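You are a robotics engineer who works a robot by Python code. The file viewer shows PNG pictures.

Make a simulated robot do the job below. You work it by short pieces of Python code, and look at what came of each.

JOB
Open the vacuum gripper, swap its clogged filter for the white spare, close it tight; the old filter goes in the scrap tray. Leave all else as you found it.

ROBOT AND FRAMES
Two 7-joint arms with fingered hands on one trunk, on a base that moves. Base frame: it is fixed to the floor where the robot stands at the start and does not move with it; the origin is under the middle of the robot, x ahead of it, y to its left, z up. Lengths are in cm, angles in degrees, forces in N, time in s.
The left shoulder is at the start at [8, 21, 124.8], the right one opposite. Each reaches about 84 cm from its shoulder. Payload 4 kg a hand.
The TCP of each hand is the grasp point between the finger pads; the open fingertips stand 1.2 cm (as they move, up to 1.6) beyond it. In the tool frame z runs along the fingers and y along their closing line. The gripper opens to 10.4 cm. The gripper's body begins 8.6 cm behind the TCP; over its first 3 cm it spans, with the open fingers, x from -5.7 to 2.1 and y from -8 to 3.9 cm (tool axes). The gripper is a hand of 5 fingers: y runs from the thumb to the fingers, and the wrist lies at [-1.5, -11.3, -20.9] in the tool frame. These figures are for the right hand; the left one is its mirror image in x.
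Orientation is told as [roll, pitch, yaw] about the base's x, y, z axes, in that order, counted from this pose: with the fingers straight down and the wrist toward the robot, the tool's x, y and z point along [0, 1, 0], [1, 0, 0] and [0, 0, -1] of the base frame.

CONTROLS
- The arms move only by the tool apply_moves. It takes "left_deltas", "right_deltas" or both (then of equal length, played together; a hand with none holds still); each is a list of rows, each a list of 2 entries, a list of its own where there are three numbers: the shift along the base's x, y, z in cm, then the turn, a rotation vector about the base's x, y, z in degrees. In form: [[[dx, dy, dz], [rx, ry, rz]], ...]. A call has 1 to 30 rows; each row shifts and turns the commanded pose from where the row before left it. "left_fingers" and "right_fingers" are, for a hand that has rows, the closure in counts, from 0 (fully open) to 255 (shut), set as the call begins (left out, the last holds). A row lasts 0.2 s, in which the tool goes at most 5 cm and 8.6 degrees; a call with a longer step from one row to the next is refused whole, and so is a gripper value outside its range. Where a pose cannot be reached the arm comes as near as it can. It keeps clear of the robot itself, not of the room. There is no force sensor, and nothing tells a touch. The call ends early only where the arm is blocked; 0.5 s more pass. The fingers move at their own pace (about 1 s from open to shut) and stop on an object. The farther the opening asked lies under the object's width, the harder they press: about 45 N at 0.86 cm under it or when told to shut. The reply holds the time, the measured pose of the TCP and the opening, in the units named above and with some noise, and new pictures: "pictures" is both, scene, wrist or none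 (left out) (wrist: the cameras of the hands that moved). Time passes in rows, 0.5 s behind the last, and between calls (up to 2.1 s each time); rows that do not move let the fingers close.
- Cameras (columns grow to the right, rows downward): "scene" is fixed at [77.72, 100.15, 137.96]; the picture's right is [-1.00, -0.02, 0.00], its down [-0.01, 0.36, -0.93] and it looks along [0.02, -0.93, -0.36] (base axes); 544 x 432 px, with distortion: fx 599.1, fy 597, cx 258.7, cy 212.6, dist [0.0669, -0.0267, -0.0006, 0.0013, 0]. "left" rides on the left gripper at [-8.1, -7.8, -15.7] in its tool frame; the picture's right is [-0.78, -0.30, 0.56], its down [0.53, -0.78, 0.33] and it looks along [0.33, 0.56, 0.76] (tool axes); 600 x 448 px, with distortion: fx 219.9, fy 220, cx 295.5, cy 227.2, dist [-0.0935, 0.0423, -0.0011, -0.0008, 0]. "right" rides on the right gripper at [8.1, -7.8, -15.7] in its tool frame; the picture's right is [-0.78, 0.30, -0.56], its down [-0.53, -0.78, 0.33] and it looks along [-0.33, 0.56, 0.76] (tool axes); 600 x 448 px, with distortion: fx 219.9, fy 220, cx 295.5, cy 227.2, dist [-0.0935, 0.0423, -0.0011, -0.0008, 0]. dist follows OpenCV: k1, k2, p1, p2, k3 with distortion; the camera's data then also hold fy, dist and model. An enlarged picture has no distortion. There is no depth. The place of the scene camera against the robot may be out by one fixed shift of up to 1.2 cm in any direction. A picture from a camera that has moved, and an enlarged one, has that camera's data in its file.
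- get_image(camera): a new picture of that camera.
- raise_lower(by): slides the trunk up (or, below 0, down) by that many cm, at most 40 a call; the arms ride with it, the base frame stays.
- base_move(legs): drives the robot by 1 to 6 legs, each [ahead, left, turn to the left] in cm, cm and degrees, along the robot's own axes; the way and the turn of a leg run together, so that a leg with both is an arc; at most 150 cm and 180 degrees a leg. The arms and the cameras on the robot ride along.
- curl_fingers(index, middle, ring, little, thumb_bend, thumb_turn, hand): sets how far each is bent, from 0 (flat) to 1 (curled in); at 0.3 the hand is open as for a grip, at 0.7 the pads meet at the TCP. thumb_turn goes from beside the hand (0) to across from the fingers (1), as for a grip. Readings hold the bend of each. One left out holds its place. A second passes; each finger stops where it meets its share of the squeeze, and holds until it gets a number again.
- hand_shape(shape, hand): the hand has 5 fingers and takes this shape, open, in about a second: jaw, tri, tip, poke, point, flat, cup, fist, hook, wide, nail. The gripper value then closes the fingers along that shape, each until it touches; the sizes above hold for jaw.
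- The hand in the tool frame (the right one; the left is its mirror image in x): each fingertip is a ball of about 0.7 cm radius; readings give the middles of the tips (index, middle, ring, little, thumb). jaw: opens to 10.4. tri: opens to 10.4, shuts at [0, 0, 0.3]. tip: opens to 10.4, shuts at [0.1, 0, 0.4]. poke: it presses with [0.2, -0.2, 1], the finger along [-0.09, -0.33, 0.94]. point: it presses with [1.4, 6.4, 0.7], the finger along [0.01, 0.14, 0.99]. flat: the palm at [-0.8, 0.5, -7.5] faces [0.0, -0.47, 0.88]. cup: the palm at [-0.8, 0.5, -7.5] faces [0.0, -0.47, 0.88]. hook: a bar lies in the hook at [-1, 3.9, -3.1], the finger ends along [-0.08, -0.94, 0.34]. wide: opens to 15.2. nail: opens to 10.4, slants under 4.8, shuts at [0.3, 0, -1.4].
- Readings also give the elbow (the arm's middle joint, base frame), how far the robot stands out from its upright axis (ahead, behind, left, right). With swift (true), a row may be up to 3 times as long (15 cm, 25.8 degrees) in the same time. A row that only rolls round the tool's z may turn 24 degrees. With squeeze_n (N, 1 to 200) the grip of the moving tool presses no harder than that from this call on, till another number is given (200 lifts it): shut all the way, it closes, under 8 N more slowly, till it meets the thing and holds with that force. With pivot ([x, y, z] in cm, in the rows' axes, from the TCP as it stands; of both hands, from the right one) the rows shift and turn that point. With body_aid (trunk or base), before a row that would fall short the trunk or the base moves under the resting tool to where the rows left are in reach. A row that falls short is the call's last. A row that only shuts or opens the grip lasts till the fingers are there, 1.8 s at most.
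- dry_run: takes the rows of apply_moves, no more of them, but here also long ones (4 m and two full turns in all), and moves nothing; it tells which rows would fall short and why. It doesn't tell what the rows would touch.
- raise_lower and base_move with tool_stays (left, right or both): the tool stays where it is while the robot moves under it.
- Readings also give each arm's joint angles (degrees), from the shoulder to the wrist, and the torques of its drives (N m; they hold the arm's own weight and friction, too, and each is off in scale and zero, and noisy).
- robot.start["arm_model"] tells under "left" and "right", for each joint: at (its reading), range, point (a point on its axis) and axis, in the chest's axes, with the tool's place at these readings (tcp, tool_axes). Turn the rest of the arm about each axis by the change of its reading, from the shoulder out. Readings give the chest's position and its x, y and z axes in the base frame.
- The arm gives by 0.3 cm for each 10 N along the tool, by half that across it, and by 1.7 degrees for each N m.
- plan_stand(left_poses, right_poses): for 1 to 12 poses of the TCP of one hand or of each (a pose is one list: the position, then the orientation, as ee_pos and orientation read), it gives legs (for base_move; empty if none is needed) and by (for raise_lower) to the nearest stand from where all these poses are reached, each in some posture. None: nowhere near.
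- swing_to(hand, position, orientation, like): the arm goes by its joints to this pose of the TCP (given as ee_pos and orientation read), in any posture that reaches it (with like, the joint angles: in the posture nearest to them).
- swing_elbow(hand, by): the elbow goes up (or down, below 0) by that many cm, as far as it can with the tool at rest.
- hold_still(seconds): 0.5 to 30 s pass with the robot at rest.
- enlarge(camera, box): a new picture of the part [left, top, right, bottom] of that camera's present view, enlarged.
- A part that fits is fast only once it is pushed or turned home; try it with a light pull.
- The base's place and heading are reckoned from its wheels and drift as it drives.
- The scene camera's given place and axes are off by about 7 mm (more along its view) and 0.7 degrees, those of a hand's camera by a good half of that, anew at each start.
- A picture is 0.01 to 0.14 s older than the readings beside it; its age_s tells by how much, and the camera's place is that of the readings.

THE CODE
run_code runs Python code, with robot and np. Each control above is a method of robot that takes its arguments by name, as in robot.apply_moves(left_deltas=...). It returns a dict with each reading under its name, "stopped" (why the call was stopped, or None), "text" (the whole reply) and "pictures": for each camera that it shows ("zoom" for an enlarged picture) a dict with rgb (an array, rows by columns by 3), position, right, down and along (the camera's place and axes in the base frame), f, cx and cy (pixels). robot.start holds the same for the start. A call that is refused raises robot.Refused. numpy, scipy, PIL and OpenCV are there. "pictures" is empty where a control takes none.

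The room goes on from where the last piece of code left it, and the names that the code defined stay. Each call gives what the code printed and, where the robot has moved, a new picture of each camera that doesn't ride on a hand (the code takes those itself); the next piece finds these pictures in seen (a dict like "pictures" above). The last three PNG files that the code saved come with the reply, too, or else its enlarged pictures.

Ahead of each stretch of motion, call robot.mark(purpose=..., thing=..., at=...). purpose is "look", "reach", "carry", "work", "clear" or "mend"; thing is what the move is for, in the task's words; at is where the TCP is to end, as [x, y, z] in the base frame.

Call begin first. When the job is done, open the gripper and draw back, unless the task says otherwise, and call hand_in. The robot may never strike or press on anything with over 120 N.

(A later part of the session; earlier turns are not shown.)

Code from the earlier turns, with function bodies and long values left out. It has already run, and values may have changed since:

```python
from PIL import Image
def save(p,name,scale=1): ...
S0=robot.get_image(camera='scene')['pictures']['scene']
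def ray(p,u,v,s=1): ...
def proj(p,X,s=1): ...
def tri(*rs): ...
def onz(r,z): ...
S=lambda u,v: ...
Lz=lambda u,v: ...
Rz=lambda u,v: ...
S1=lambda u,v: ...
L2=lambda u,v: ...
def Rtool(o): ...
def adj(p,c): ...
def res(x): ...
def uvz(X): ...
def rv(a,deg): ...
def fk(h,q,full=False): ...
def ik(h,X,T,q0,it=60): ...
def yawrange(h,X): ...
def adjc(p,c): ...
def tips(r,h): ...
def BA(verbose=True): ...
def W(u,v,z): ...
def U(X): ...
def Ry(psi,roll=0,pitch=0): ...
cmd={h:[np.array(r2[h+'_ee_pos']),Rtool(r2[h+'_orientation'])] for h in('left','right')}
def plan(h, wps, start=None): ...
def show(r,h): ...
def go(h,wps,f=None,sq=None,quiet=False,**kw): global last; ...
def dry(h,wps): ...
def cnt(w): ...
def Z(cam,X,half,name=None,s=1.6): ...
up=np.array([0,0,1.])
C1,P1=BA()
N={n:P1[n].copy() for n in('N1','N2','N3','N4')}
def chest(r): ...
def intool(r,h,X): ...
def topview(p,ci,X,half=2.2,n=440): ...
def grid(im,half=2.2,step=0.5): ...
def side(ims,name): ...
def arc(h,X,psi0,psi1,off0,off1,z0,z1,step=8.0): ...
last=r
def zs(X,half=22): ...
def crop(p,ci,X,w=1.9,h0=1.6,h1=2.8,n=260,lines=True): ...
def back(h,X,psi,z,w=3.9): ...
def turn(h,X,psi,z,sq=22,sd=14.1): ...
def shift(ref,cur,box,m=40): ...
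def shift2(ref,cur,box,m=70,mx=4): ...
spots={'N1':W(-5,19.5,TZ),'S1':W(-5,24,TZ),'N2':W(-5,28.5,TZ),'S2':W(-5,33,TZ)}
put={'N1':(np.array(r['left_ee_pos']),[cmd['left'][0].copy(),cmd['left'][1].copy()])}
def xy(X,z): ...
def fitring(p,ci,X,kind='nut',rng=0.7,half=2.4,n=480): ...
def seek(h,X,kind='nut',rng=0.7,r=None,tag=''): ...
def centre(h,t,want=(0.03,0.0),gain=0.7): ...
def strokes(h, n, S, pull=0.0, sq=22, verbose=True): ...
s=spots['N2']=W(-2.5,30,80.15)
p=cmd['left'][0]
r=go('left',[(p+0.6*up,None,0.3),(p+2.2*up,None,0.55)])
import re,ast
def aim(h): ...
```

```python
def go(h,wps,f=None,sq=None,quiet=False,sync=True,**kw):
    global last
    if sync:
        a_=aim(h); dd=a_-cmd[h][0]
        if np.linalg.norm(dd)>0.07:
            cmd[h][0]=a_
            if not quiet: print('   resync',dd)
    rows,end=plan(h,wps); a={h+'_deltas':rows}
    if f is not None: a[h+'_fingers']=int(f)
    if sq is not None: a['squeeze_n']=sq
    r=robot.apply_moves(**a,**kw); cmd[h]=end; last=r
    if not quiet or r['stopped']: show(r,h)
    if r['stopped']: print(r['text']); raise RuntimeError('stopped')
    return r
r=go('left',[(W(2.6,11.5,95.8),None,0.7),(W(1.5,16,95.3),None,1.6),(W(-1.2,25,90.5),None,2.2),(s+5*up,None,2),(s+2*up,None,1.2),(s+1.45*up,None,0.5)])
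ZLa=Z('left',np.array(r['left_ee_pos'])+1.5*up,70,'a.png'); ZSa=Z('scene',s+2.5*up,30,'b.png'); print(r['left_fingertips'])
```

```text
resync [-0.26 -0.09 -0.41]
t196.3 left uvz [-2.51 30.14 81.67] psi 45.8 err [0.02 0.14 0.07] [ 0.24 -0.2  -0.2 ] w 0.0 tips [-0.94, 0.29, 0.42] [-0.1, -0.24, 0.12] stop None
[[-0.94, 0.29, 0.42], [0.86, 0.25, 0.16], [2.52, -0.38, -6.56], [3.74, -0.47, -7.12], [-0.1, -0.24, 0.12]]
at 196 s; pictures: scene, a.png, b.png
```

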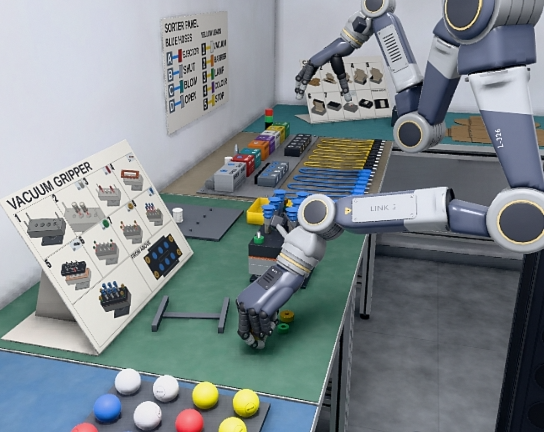

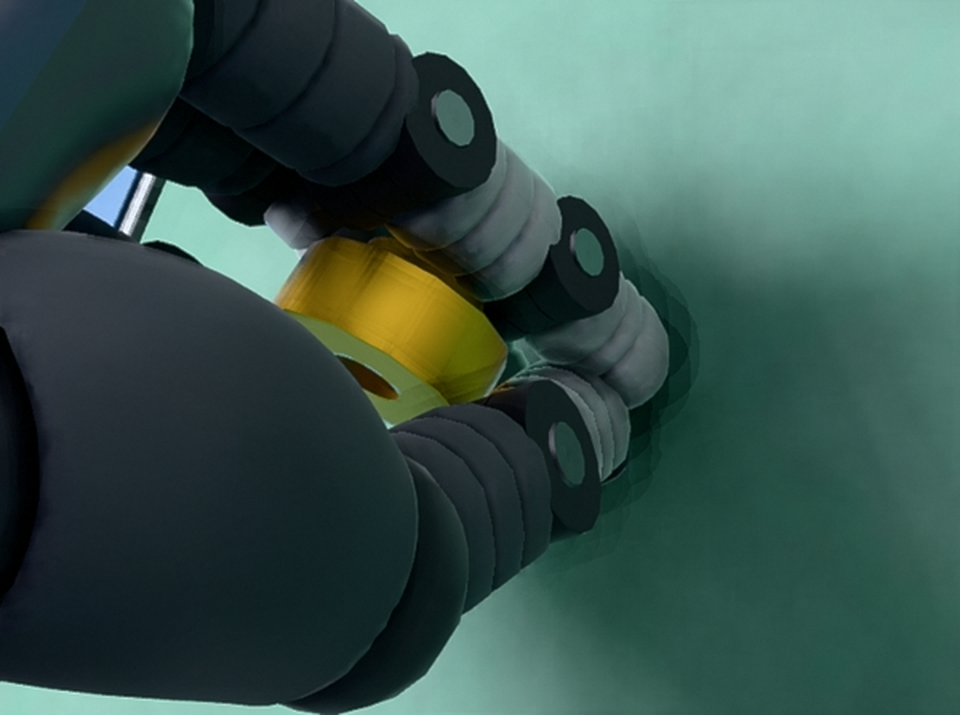

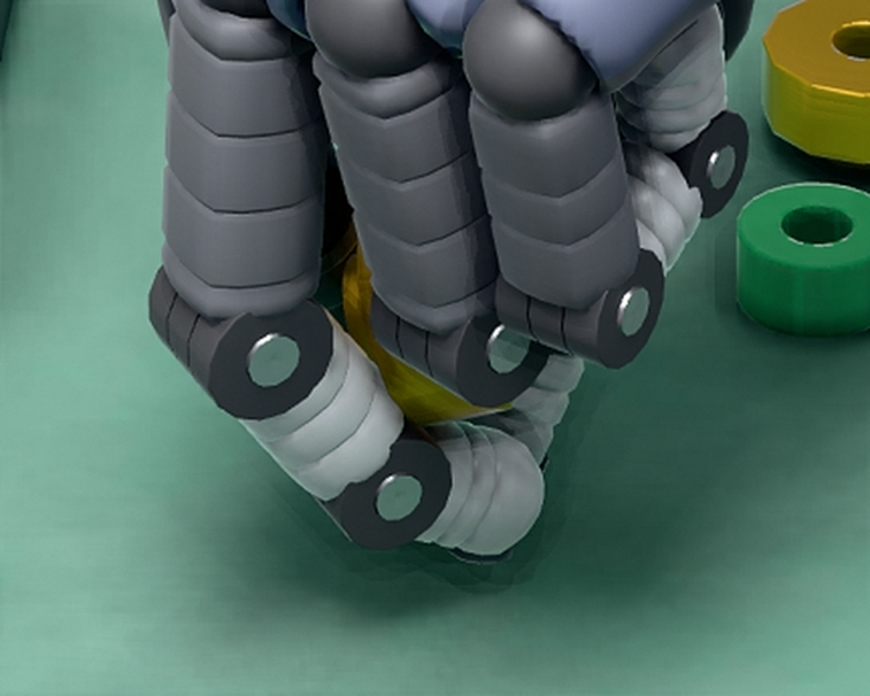

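```python
R=cmd['left'][1]; R10=rv(np.cross(up,R[:,1]),10)@R
r=go('left',[(xy(s,81.5),R10,1,3.5)])
ims=[]
for w in(0.7,1.3):
    r=go('left',[(None,None)],f=cnt(w)); z=Z('left',np.array(r['left_ee_pos'])+1.0*up,60); ims.append(np.asarray(z['rgb']).astype(np.uint8))
side(ims,'a.png'); ZSa=Z('scene',s+2.0*up,30,'b.png')
```

```text
t197.3 left uvz [-2.48 29.92 81.43] psi 45.9 err [ 0.   -0.08 -0.07] [-0.   0.  -0.1] w 0.0 tips [-0.94, 0.19, 0.46] [-0.1, -0.24, 0.12] stop None
t198.3 left uvz [-2.46 29.91 81.45] psi 45.8 err [ 0.01 -0.09 -0.05] [-0.17 -0.1  -0.17] w 0.31 tips [-0.9, 0.7, 0.42] [-0.13, -0.55, 0.19] stop None
t199.5 left uvz [-2.46 29.91 81.46] psi 45.8 err [ 0.01 -0.09 -0.04] [-0.17 -0.1  -0.17] w 1.45 tips [-0.86, 1.4, 0.37] [-0.02, -1.34, 0.31] stop None
at 200 s; pictures: scene, a.png, b.png
```

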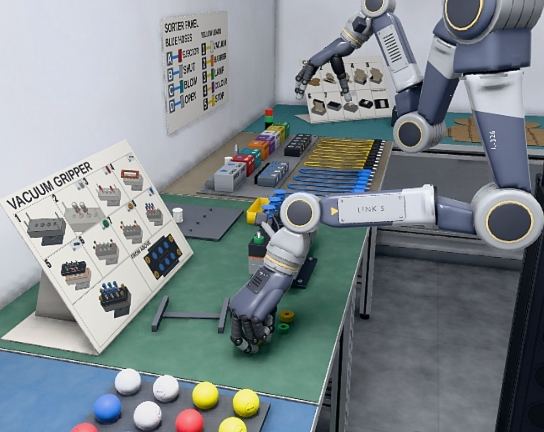

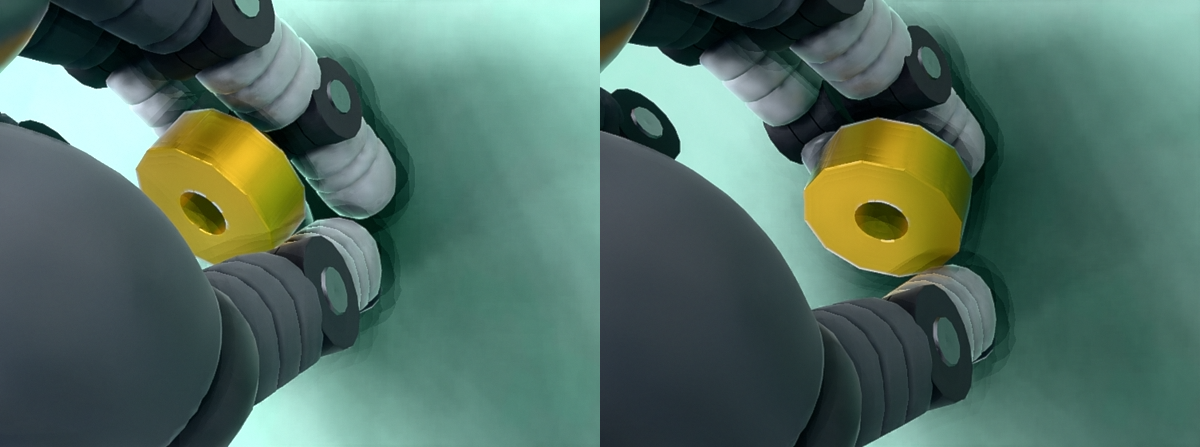

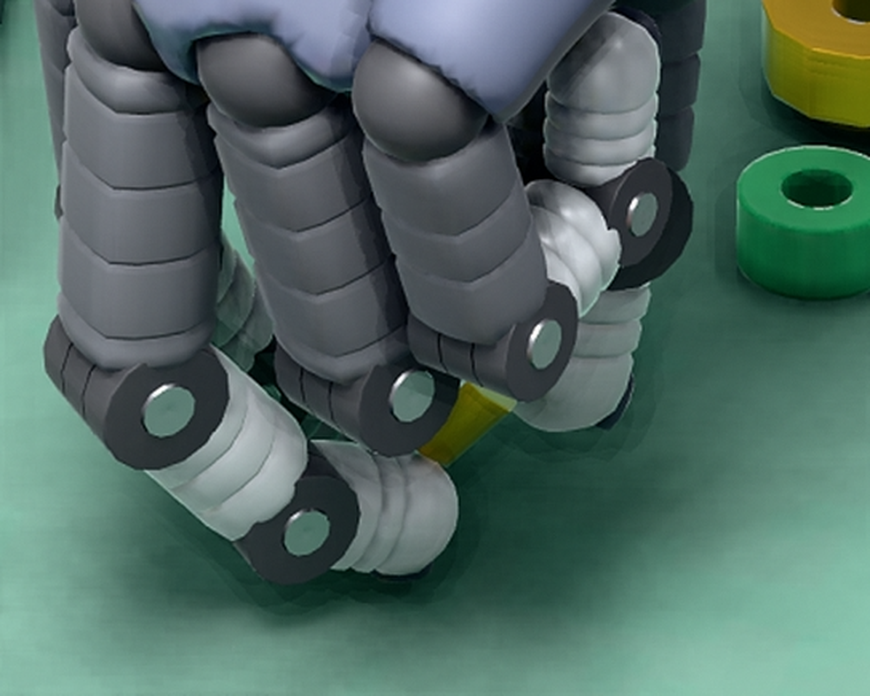

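```python
ims=[]
for w in(2.0,2.7):
    r=go('left',[(None,None)],f=cnt(w)); z=Z('left',np.array(r['left_ee_pos'])+0.5*up,60); ims.append(np.asarray(z['rgb']).astype(np.uint8))
side(ims,'a.png'); ZSa=Z('scene',s+2.0*up,30,'b.png')
```

```text
t200.1 left uvz [-2.46 29.91 81.47] psi 45.8 err [ 0.01 -0.09 -0.03] [-0.17 -0.1  -0.17] w 2.03 tips [-0.7, 1.72, 0.39] [0.0, -1.82, 0.35] stop None
t200.7 left uvz [-2.46 29.9  81.48] psi 45.8 err [ 0.01 -0.1  -0.02] [-0.17 -0.1  -0.17] w 2.79 tips [-0.8, 1.95, 0.41] [0.02, -2.07, 0.23] stop None
at 201 s; pictures: scene, a.png, b.png
```

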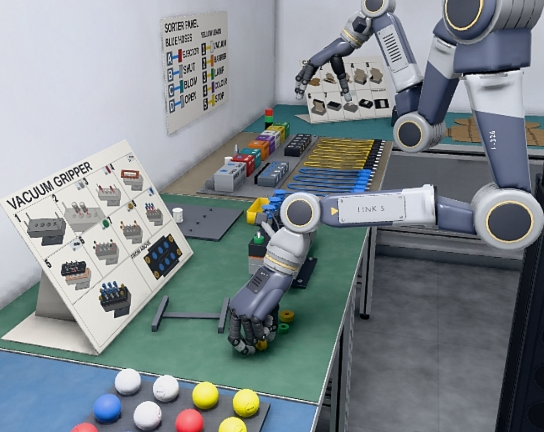

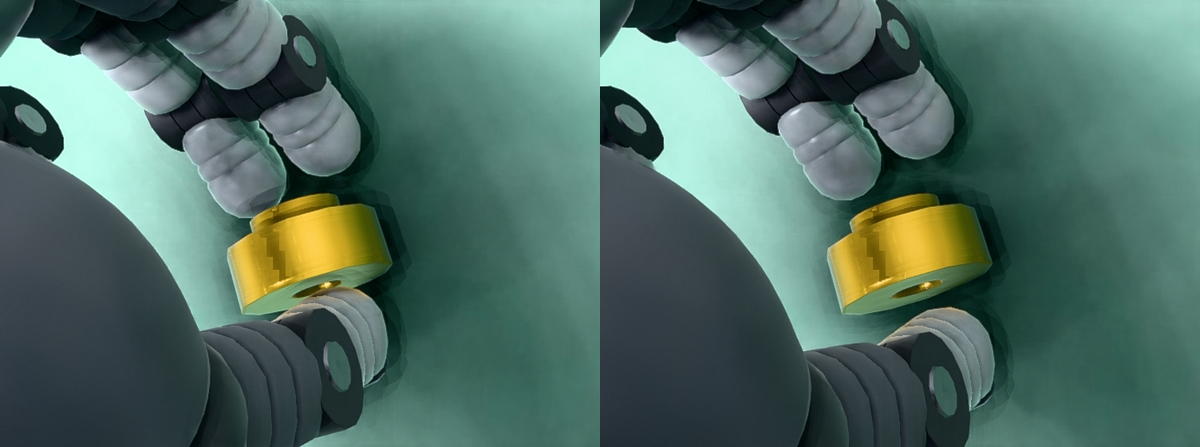

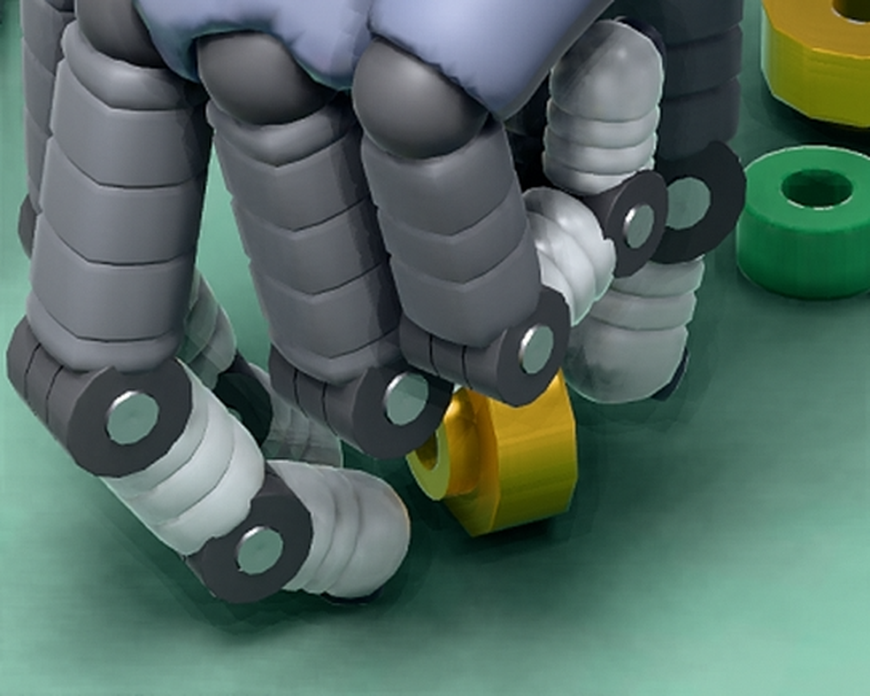

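```python
zq=adjc(z,C1[1]); A_=onz(ray(zq,318,290),81.44); B_=onz(ray(adjc(ZSa,C1[0]),428,458,1.6),81.44)
print(U(A_),U(B_),np.linalg.norm(A_-B_),np.degrees(np.arctan2(*(U(B_)-U(A_))[[1,0]])))
e1=onz(ray(zq,243,312),81.44);e2=onz(ray(zq,392,264),81.44); print(U(e1),U(e2),np.degrees(np.arctan2(*(U(e1)-U(e2))[[1,0]]))-90)
print([U(t) for t in tips(last,'left')])
```

```text
[-3.51 29.56 81.44] [-2.55 31.1  81.44] 1.8126763727558355 58.129248670434684
[-4.39 30.84 81.44] [-2.64 28.4  81.44] 35.78077666108382
[array([-0.6 , 30.67, 80.74]), array([-1.74, 31.99, 80.79]), array([-4.09, 31.83, 86.99]), array([-4.92, 32.56, 87.74]), array([-3.92, 28.43, 81.61])]
at 201 s; pictures: none, as the robot has not moved
```

```python
Rr=Ry(42); yv=Rr[:,1]; F=xy(A_,82.6)
# thumb pad lies at y=-2.9 at 6 cm opening
r=go('left',[(xy(cmd['left'][0],82.2)+0.3*yv,rv(np.cross(up,yv),5)@Rr,1,6),(F+2.2*yv,Rr,0.7,6),(F+3.85*yv,None,0.42)],f=cnt(6.0))
z=Z('left',np.array(r['left_ee_pos'])-1.5*up,80,'a.png'); ZSa=Z('scene',s+2.0*up,30,'b.png')
```

```text
t202.6 left uvz [-0.75 32.05 82.65] psi 41.8 err [-0.12 -0.06  0.05] [-0.1  0.4 -0.2] w 5.81 tips [-0.87, 3.68, 0.42] [0.02, -3.75, 0.31] stop None
at 203 s; pictures: scene, a.png, b.png
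```

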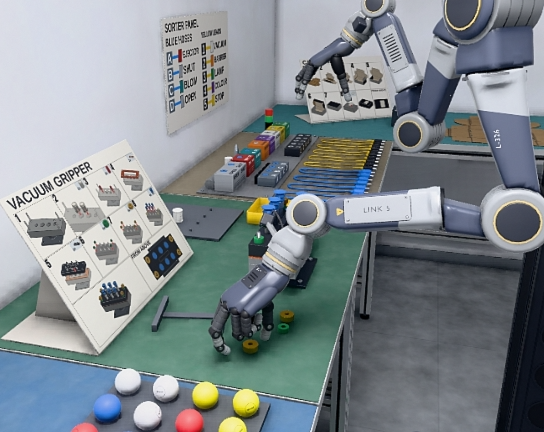

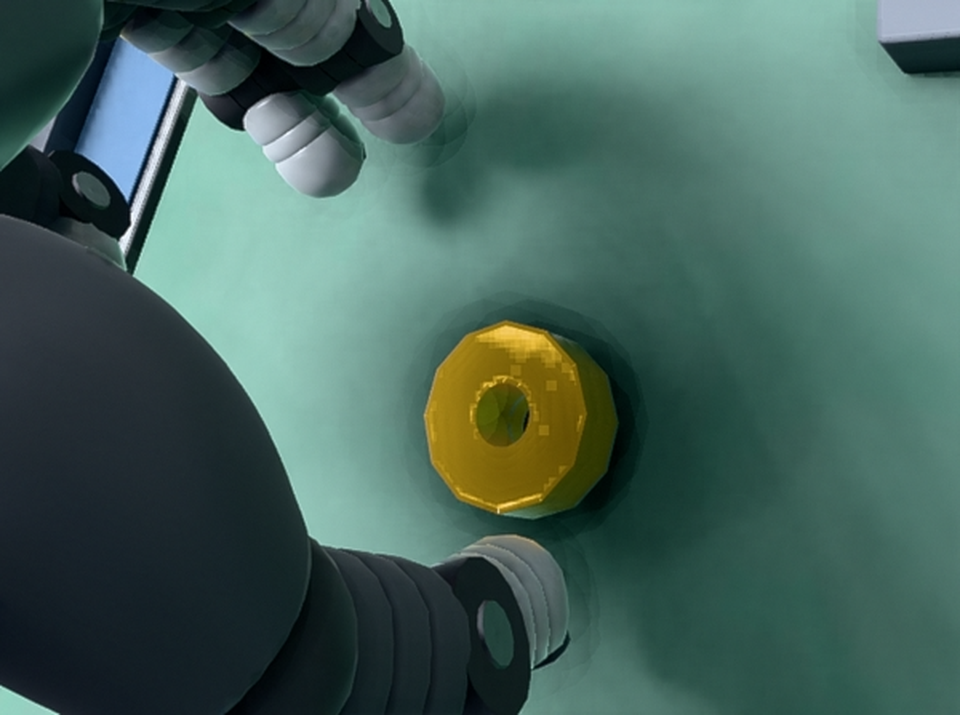

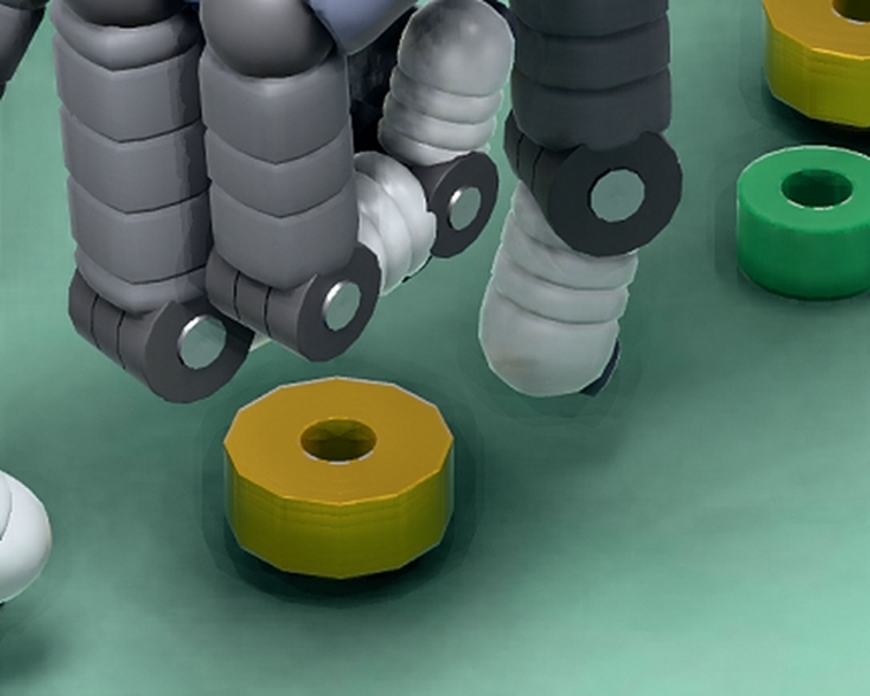

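```python
a=fitring(z,1,W(-1.7,31.2,81.55),rng=1.0); put['N2']=a[0]; print(U(a[0]),a[2])
robot.mark(purpose='reach',thing='left rear spacer',at=list(xy(N['N2'],91.5)))
r=go('left',[(W(-0.5,30,86),Ry(36),3.5),(W(1,23,93),Ry(16),4.5)])
r=robot.hand_shape(shape='nail',hand='left'); last=r; print(r['left_fingertips'])
r=go('left',[(W(2.5,16,95.5),Ry(3),4),(xy(N['N2'],95.2),Ry(0),2.5),(None,None)],f=cnt(3.0)); print(r['left_fingertips'],r['left_bend'])
ZSa=Z('scene',xy(N['N2'],94.5),30,'b.png'); zl=Z('left',xy(N['N2'],93.5),65,'a.png')
print(proj(adjc(ZSa,C1[0]),tips(r,'left')[[0,4]],1.6))
RS=[(1.0,48,1.0),(0.45,24,0.3)]
a=seek('left',xy(N['N2'],92.0),RS); side([a[2]],'c.png')
```

```text
[-1.51 31.1  81.55] 0.881721329472965
t204.6 left uvz [ 1.   23.16 92.8 ] psi 15.9 err [ 0.04  0.16 -0.2 ] [ 0.11 -0.3  -0.1 ] w 5.81 tips [-0.87, 3.68, 0.42] [0.02, -3.75, 0.31] stop None
[[-0.1, 5.87, 0.35], [0.86, -0.35, -4.36], [2.49, -0.71, -5.48], [3.59, -0.9, -6.21], [-0.03, -5.82, 0.23]]
t207.2 left uvz [ 3.09 10.08 95.23] psi -0.2 err [0.05 0.04 0.03] [ 0.1  -0.03 -0.2 ] w 3.09 tips [-0.18, 1.97, -1.55] [-0.19, -2.14, -1.57] stop None
[[-0.18, 1.97, -1.55], [0.92, -0.37, -4.72], [2.49, -0.67, -5.65], [3.6, -0.75, -6.31], [-0.19, -2.14, -1.57]] [0.71, 0.93, 0.95, 0.97, 0.5, 1.0]
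[[305.64 183.41]
 [598.2  212.44]]
   seen uvz [ 2.96 10.03 92.  ] phase 0 score 0.86 in tool [-0.06 -0.13  3.23]
at 207 s; pictures: scene, b.png, a.png, c.png
```

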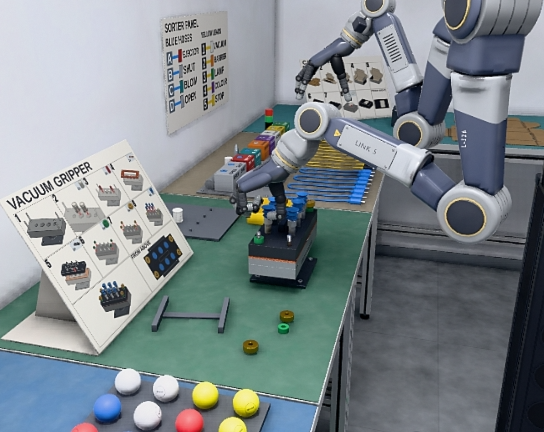

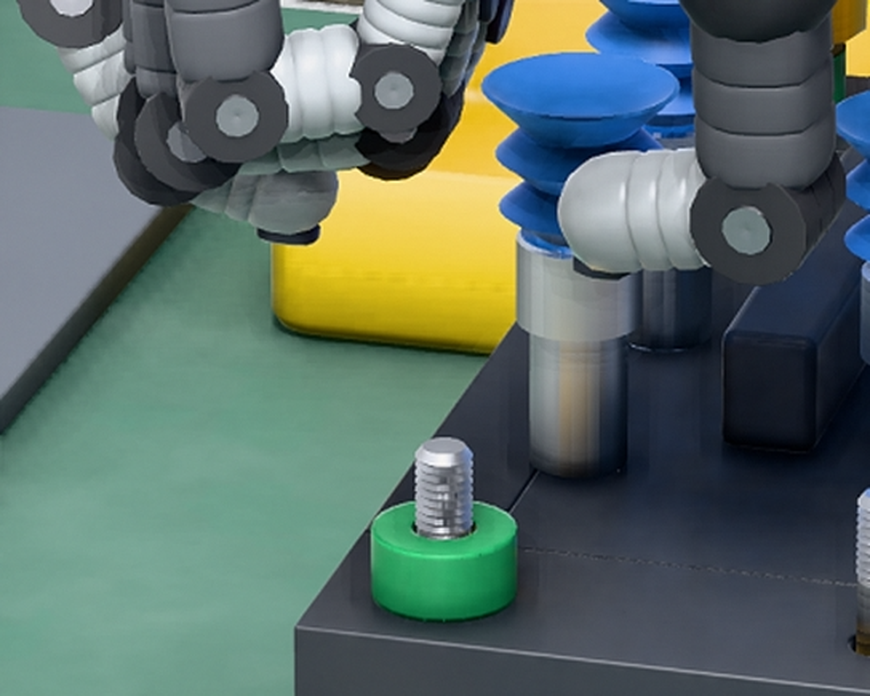

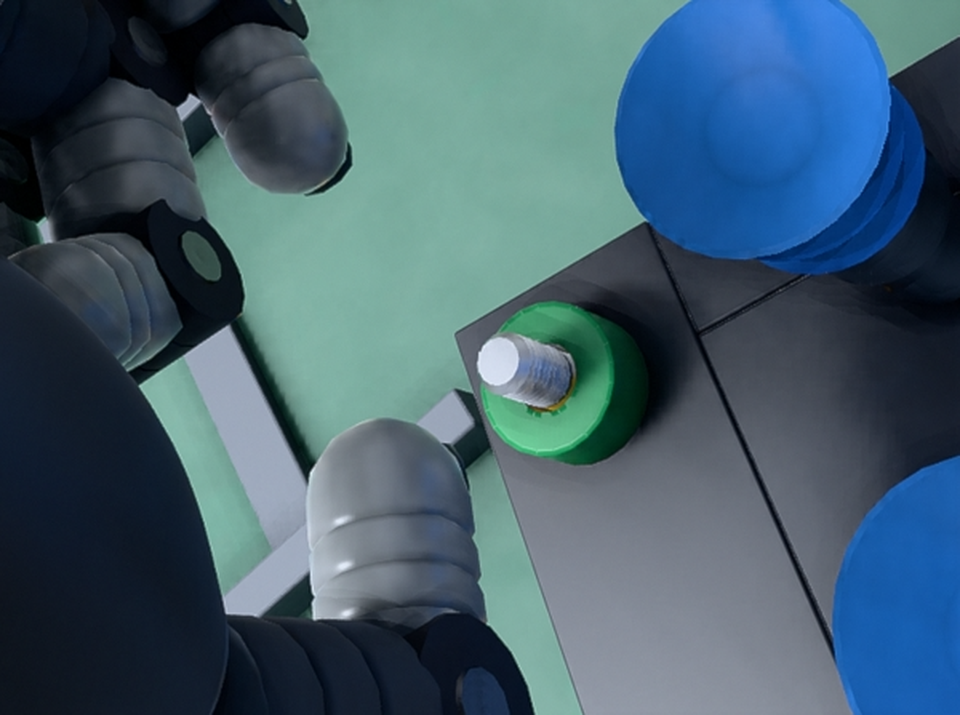

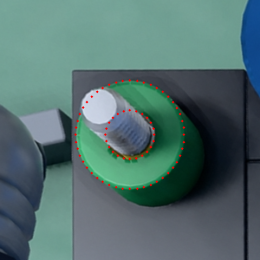

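```python
d=centre('left',a[3],want=(-0.2,-0.08),gain=0.8); p=xy(cmd['left'][0]+d,90.4)
r=go('left',[(p+1.5*up,None,3.4),(p,None,0.8),(None,None)]); print(r['left_fingertips'])
ZSa=Z('scene',xy(N['N2'],92),24,'b.png'); zl=Z('left',xy(N['N2'],92),65,'a.png'); a=seek('left',xy(N['N2'],92.0),RS)
```

```text
t208.3 left uvz [ 3.13 10.09 90.42] psi -0.2 err [ 0.1  -0.08  0.02] [ 0.1  -0.03 -0.2 ] w 3.02 tips [-0.18, 2.18, -1.38] [-0.21, -2.21, -1.48] stop None
[[-0.18, 2.18, -1.38], [0.88, -0.35, -4.75], [2.48, -0.69, -5.47], [3.59, -0.85, -6.26], [-0.21, -2.21, -1.48]]
   seen uvz [ 3.   10.14 92.  ] phase 0 score 0.75 in tool [ 0.05 -0.13 -1.58]
at 208 s; pictures: scene, b.png, a.png
```

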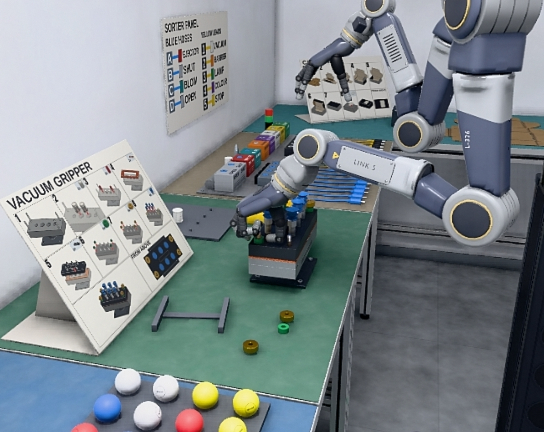

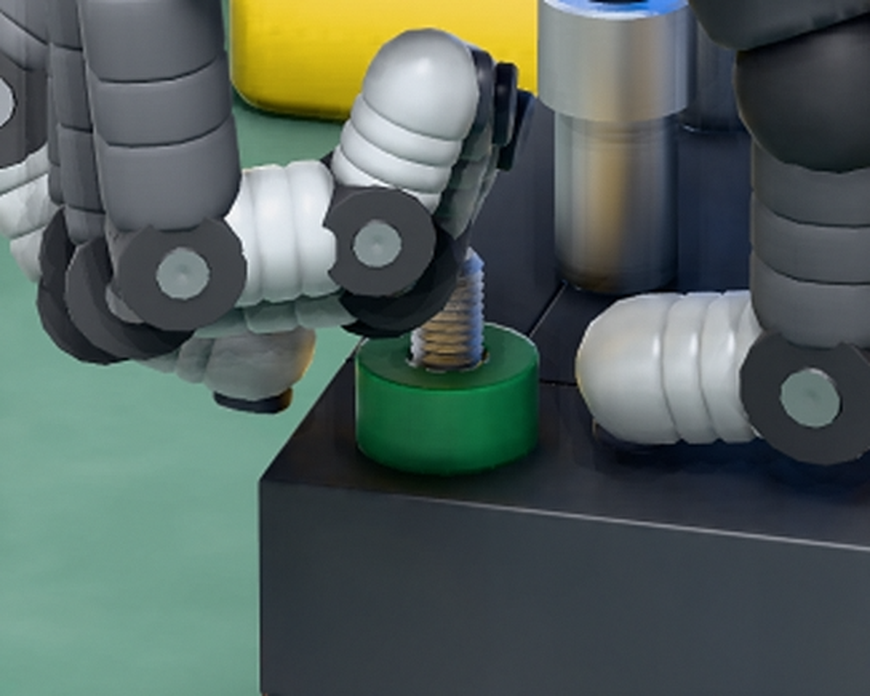

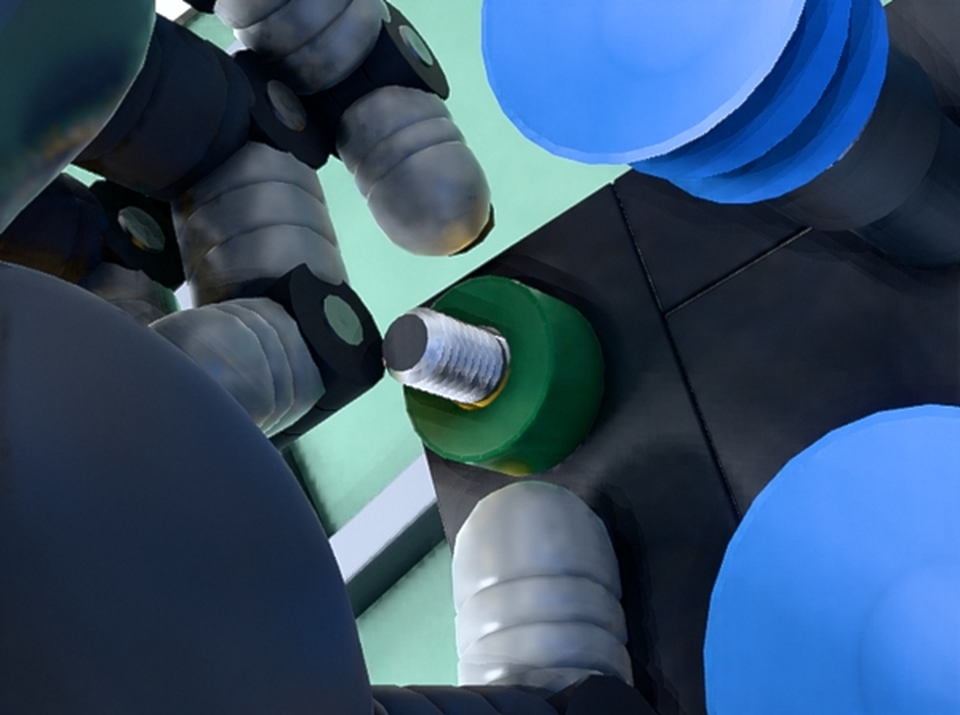

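```python
p=xy(cmd['left'][0]+centre('left',a[3],want=(-0.2,-0.08),gain=0.7),90.22)
r=go('left',[(p,None)])
r=go('left',[(None,None)],f=255,sq=5); print(r['left_fingertips'])
za=zs(xy(N['N2'],92),26)
robot.mark(purpose='carry',thing='left rear spacer',at=list(W(-5,28,79.4)))
r=go('left',[(p+1.3*up,None,0.65)]); print(r['left_fingertips'])
zb=zs(xy(N['N2'],92),26); zl=Z('left',xy(N['N2'],93),55,'b.png')
side([crop(za,0,xy(N['N2'],92),n=500,h0=2.6,h1=2.0,w=3),crop(zb,0,xy(N['N2'],92),n=500,h0=2.6,h1=2.0,w=3)],'a.png')
```

```text
t208.8 left uvz [ 3.09 10.2  90.23] psi -0.2 err [ 0.08 -0.14  0.01] [ 0.1  -0.03 -0.2 ] w 3.02 tips [-0.18, 2.18, -1.38] [-0.18, -2.34, -1.51] stop None
t210.0 left uvz [ 3.09 10.18 90.25] psi -0.2 err [ 0.07 -0.15  0.03] [ 0.   0.  -0.2] w 2.43 tips [-0.15, 2.12, -1.32] [-0.26, -1.54, -1.49] stop None
[[-0.15, 2.12, -1.32], [0.88, -0.35, -4.75], [2.48, -0.69, -5.47], [3.61, -0.85, -6.15], [-0.26, -1.54, -1.49]]
t210.9 left uvz [ 2.99 10.2  91.49] psi -0.2 err [-0.02 -0.11 -0.03] [ 0.   0.  -0.2] w 1.62 tips [-0.27, 1.51, -1.28] [-0.28, -1.28, -1.44] stop None
[[-0.27, 1.51, -1.28], [0.88, -0.35, -4.75], [2.48, -0.69, -5.47], [3.58, -0.77, -6.2], [-0.28, -1.28, -1.44]]
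at 212 s; pictures: scene, b.png, a.png
```

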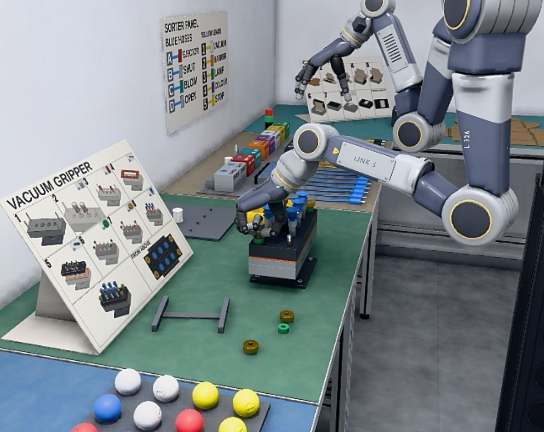

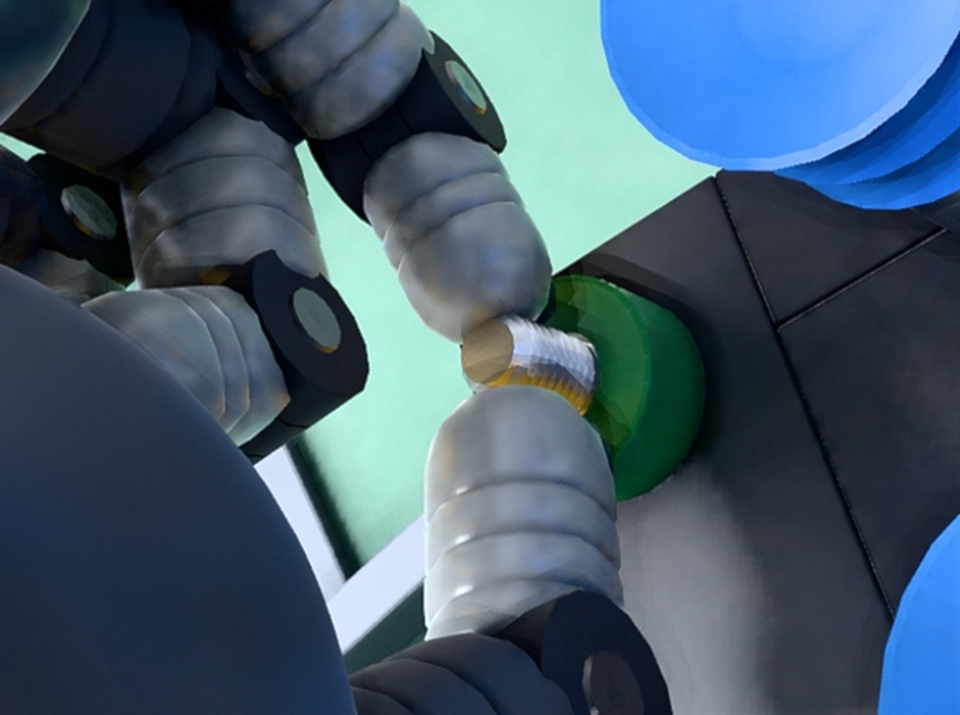

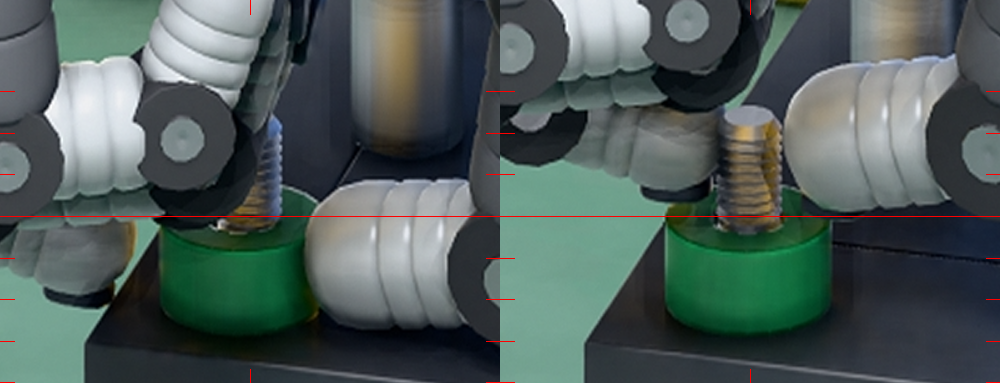

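```python
robot.mark(purpose='mend',thing='left rear spacer',at=list(xy(N['N2'],90.25)))
Rr=Ry(-45); Xsp=W(3.02,10.05,0); p=xy(Xsp,90.25)-Rr@np.array([-0.2,-0.05,0])
r=go('left',[(None,None),(p+1.0*up,Rr,4,15),(p,None,0.5),(None,None)],f=cnt(2.9)); print(r['left_fingertips'])
a=seek('left',xy(N['N2'],92.0),RS)
za=zs(xy(N['N2'],92),26); zl=Z('left',xy(N['N2'],92),65,'b.png')
side([crop(za,0,xy(N['N2'],92),n=500,h0=2.6,h1=2.0,w=3)],'a.png')
```

```text
resync [-0.06 -0.01  0.17]
t214.5 left uvz [ 3.33 10.03 90.22] psi -44.8 err [ 0.1  -0.15 -0.03] [-0.17 -0.1   0.2 ] w 2.91 tips [-0.22, 2.19, -1.43] [-0.15, -2.2, -1.44] stop None
[[-0.22, 2.19, -1.43], [0.88, -0.35, -4.75], [2.52, -0.71, -5.61], [3.58, -0.77, -6.2], [-0.15, -2.2, -1.44]]
   seen uvz [ 3.13 10.08 92.  ] phase 0 score 0.82 in tool [-0.11 -0.17 -1.78]
at 215 s; pictures: scene, b.png, a.png
```

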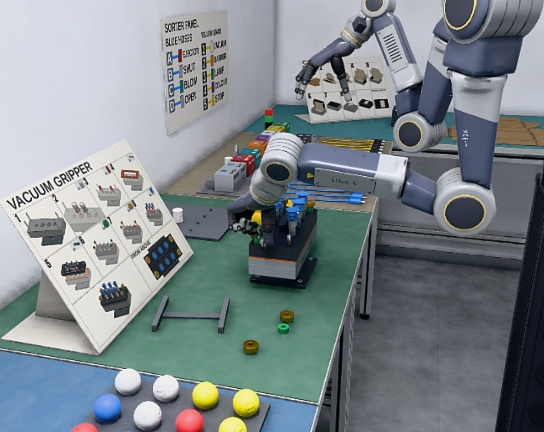

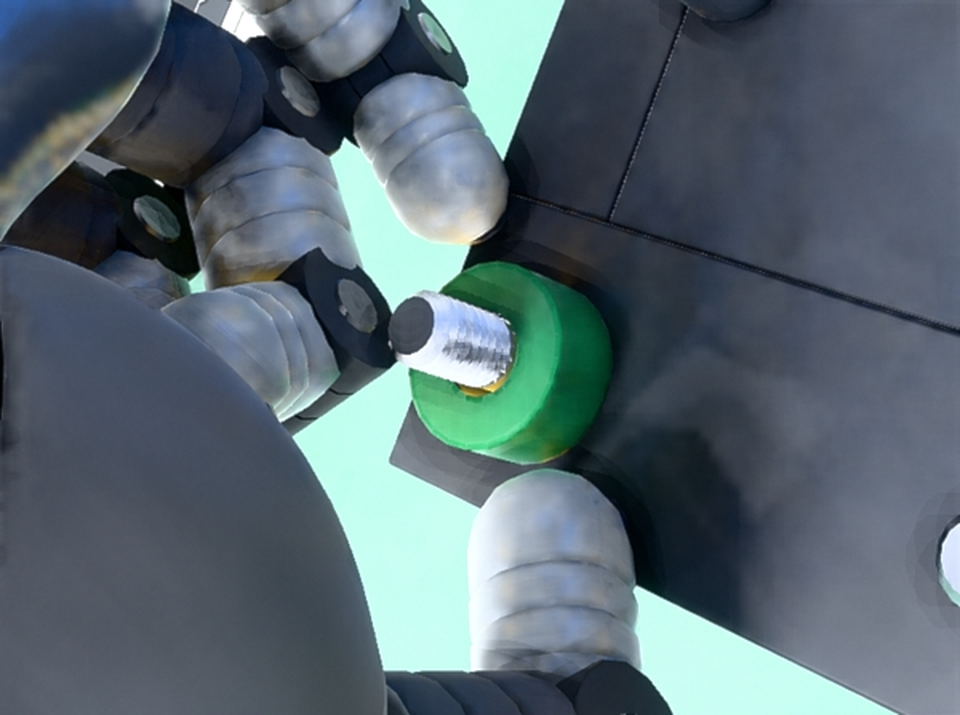

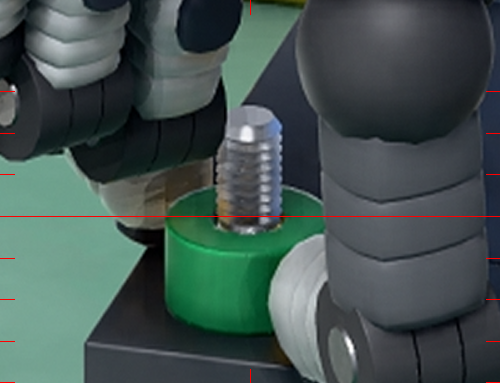

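```python
r=go('left',[(None,None)],f=255,sq=5); T=r['left_fingertips']
za=zs(xy(N['N2'],92),26); zl=Z('left',xy(N['N2'],92),55,'b.png'); ims=[crop(za,0,xy(N['N2'],92),n=500,h0=2.6,h1=2.0,w=3)]
if T[0][1]-T[4][1]<3.65:
    robot.mark(purpose='carry',thing='left rear spacer',at=list(W(-5,28,79.4)))
    p=cmd['left'][0]; r=go('left',[(p+1.3*up,None,0.65)])
    zb=zs(xy(N['N2'],92),26); ims.append(crop(zb,0,xy(N['N2'],92),n=500,h0=2.6,h1=2.0,w=3)); zl=Z('left',xy(N['N2'],93),55,'c.png')
side(ims,'a.png')
```

```text
resync [ 0.11  0.01 -0.16]
t215.2 left uvz [ 3.32 10.07 90.24] psi -44.8 err [-0.01 -0.12  0.15] [-0.17 -0.1   0.2 ] w 1.73 tips [-0.28, 1.38, -1.36] [-0.36, -1.67, -1.48] stop None
t216.2 left uvz [ 3.29 10.09 91.45] psi -44.8 err [-0.04 -0.09  0.06] [-0.17 -0.1   0.2 ] w 1.06 tips [-0.29, 1.33, -1.38] [-0.32, -1.37, -1.5] stop None
at 216 s; pictures: scene, b.png, c.png, a.png
```

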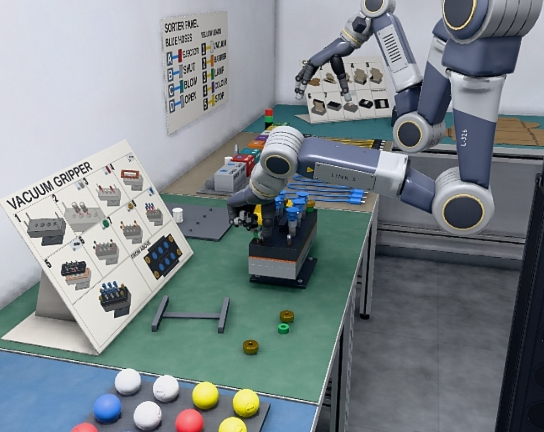

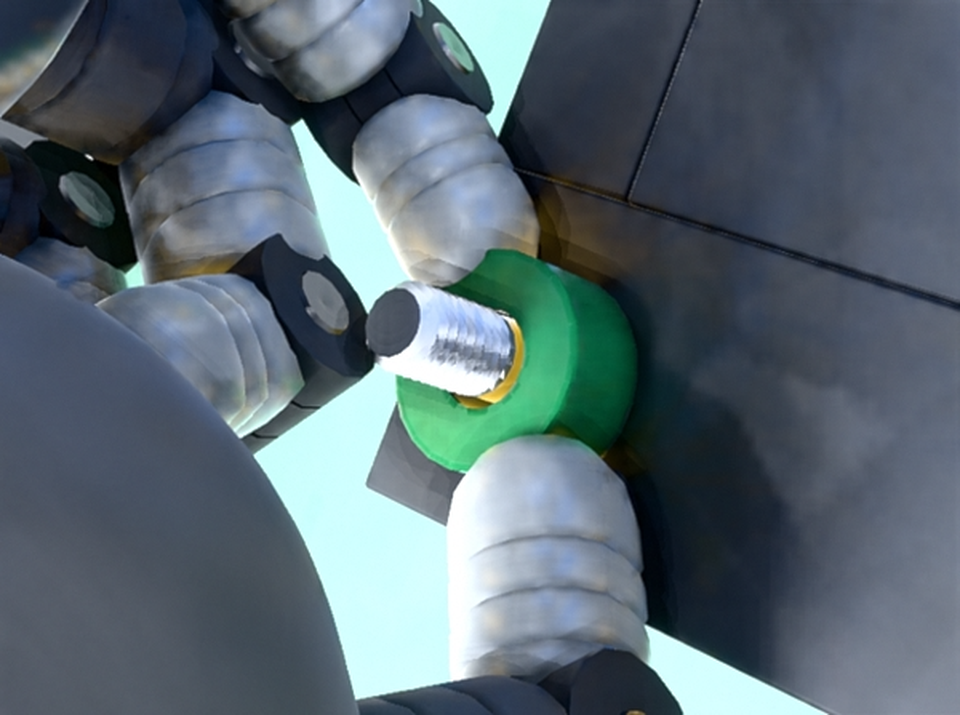

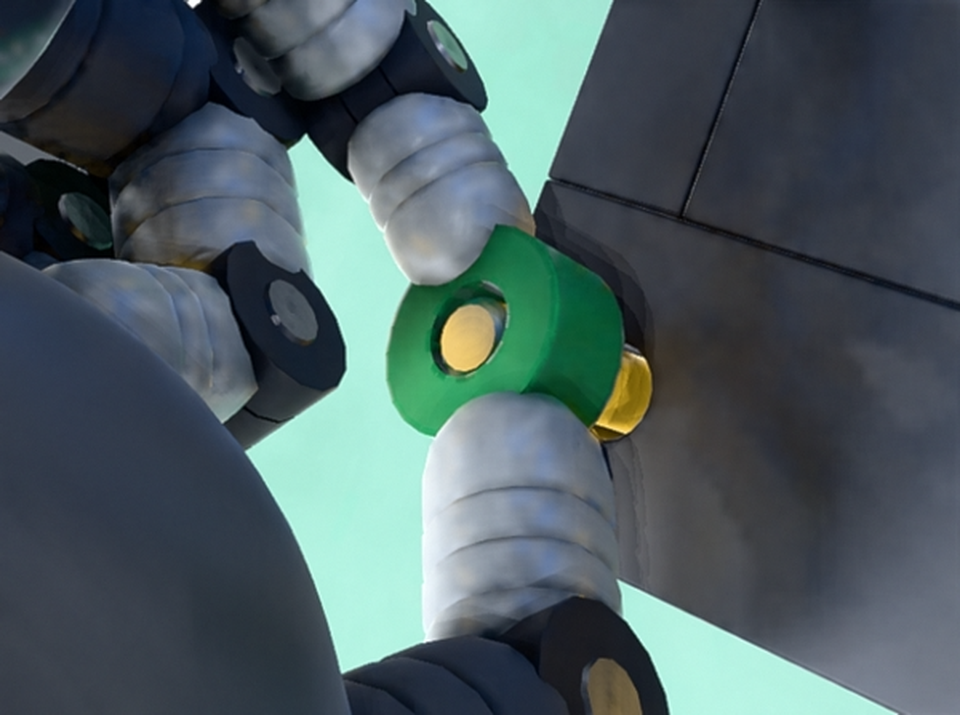

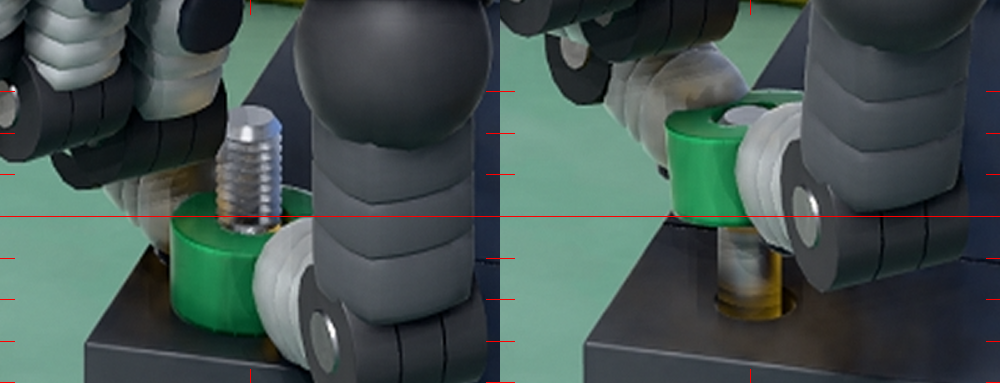

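```python
zl0=zl
r=go('left',[(None,None)],f=255,sq=2,sync=False); zl1=Z('left',xy(N['N2'],93),55)
r=robot.hold_still(seconds=2); last=r; show(r,'left'); zl2=Z('left',xy(N['N2'],93),55)
side([np.asarray(z_['rgb']).astype(np.uint8)[80:340,180:460] for z_ in(zl0,zl1,zl2)],'a.png'); Image.open('a.png').resize((1260,390)).save('a.png')
zb=zs(xy(N['N2'],92),26); side([crop(zb,0,xy(N['N2'],92),n=500,h0=2.6,h1=2.0,w=3)],'b.png')
```

```text
t216.9 left uvz [ 3.29 10.09 91.47] psi -44.8 err [-0.04 -0.09  0.08] [-0.17 -0.1   0.2 ] w 1.17 tips [-0.29, 1.33, -1.38] [-0.12, -1.51, -1.55] stop None
t218.9 left uvz [ 3.25 10.09 91.49] psi -44.8 err [-0.07 -0.08  0.1 ] [-0.17 -0.1   0.2 ] w 1.23 tips [-0.29, 1.33, -1.38] [-0.31, -1.47, -1.51] stop None
at 219 s; pictures: scene, a.png, b.png
```

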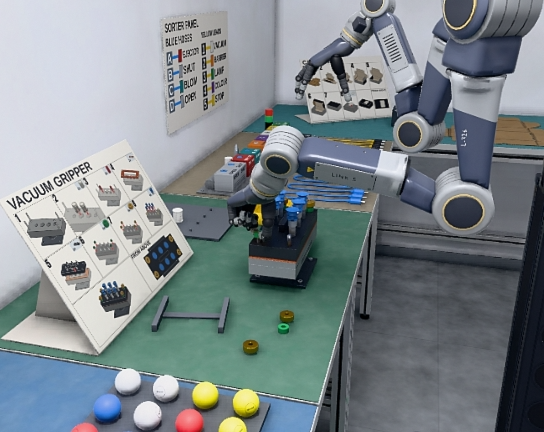

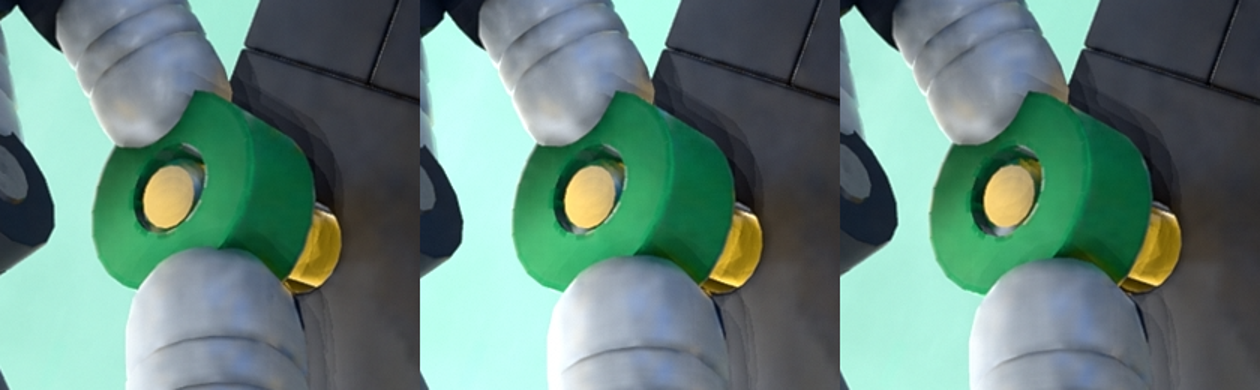

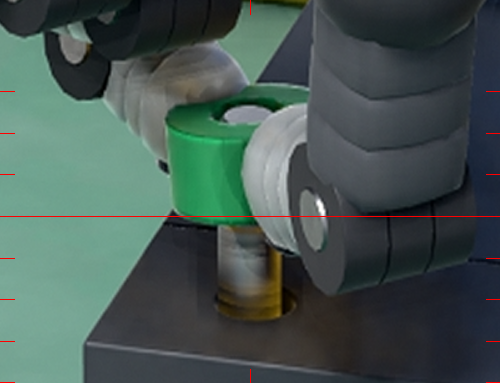

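```python
Sa=adjc(S0,C1[0]); print([U(onz(ray(Sa,*q,2),z_)) for q,z_ in[((540,807),80.6),((492,804),83),((410,790),83)]])
s=spots['S2']=W(-6,35.5,80.17)
p=cmd['left'][0]
r=go('left',[(p+1.9*up,None,0.65)],f=255,sq=3.5)
zl1=Z('left',np.array(r['left_ee_pos'])+1.3*up,55)
r=go('left',[(W(2.5,13,93.5),Ry(-42),2),(W(0,22,91),Ry(-26),3.4),(W(-5,33,85),Ry(-5),3.4),(s+1.7*up,Ry(0),2),(s-0.1*up,None,0.9)])
zl2=Z('left',np.array(r['left_ee_pos'])+1.3*up,55)
side([np.asarray(z_['rgb']).astype(np.uint8) for z_ in(zl1,zl2)],'a.png')
zb=zs(s+1*up,26); side([crop(zb,0,s+1*up,n=500,h0=2.6,h1=2.0,w=3)],'b.png')
```

```text
[array([-8.3 , 43.97, 80.6 ]), array([-5.68, 47.51, 83.  ]), array([ 0.49, 47.66, 83.  ])]
t220.0 left uvz [ 3.16 10.38 93.23] psi -44.7 err [-0.09  0.22 -0.06] [-0.17 -0.1   0.3 ] w 0.95 tips [-0.27, 1.14, -1.29] [-0.25, -1.41, -1.65] stop None
t223.8 left uvz [-6.01 35.45 80.11] psi 0.1 err [-0.02 -0.05  0.04] [ 0.17 -0.15  0.1 ] w 0.94 tips [-0.27, 1.14, -1.29] [-0.36, -1.43, -1.5] stop None
at 224 s; pictures: scene, a.png, b.png
```

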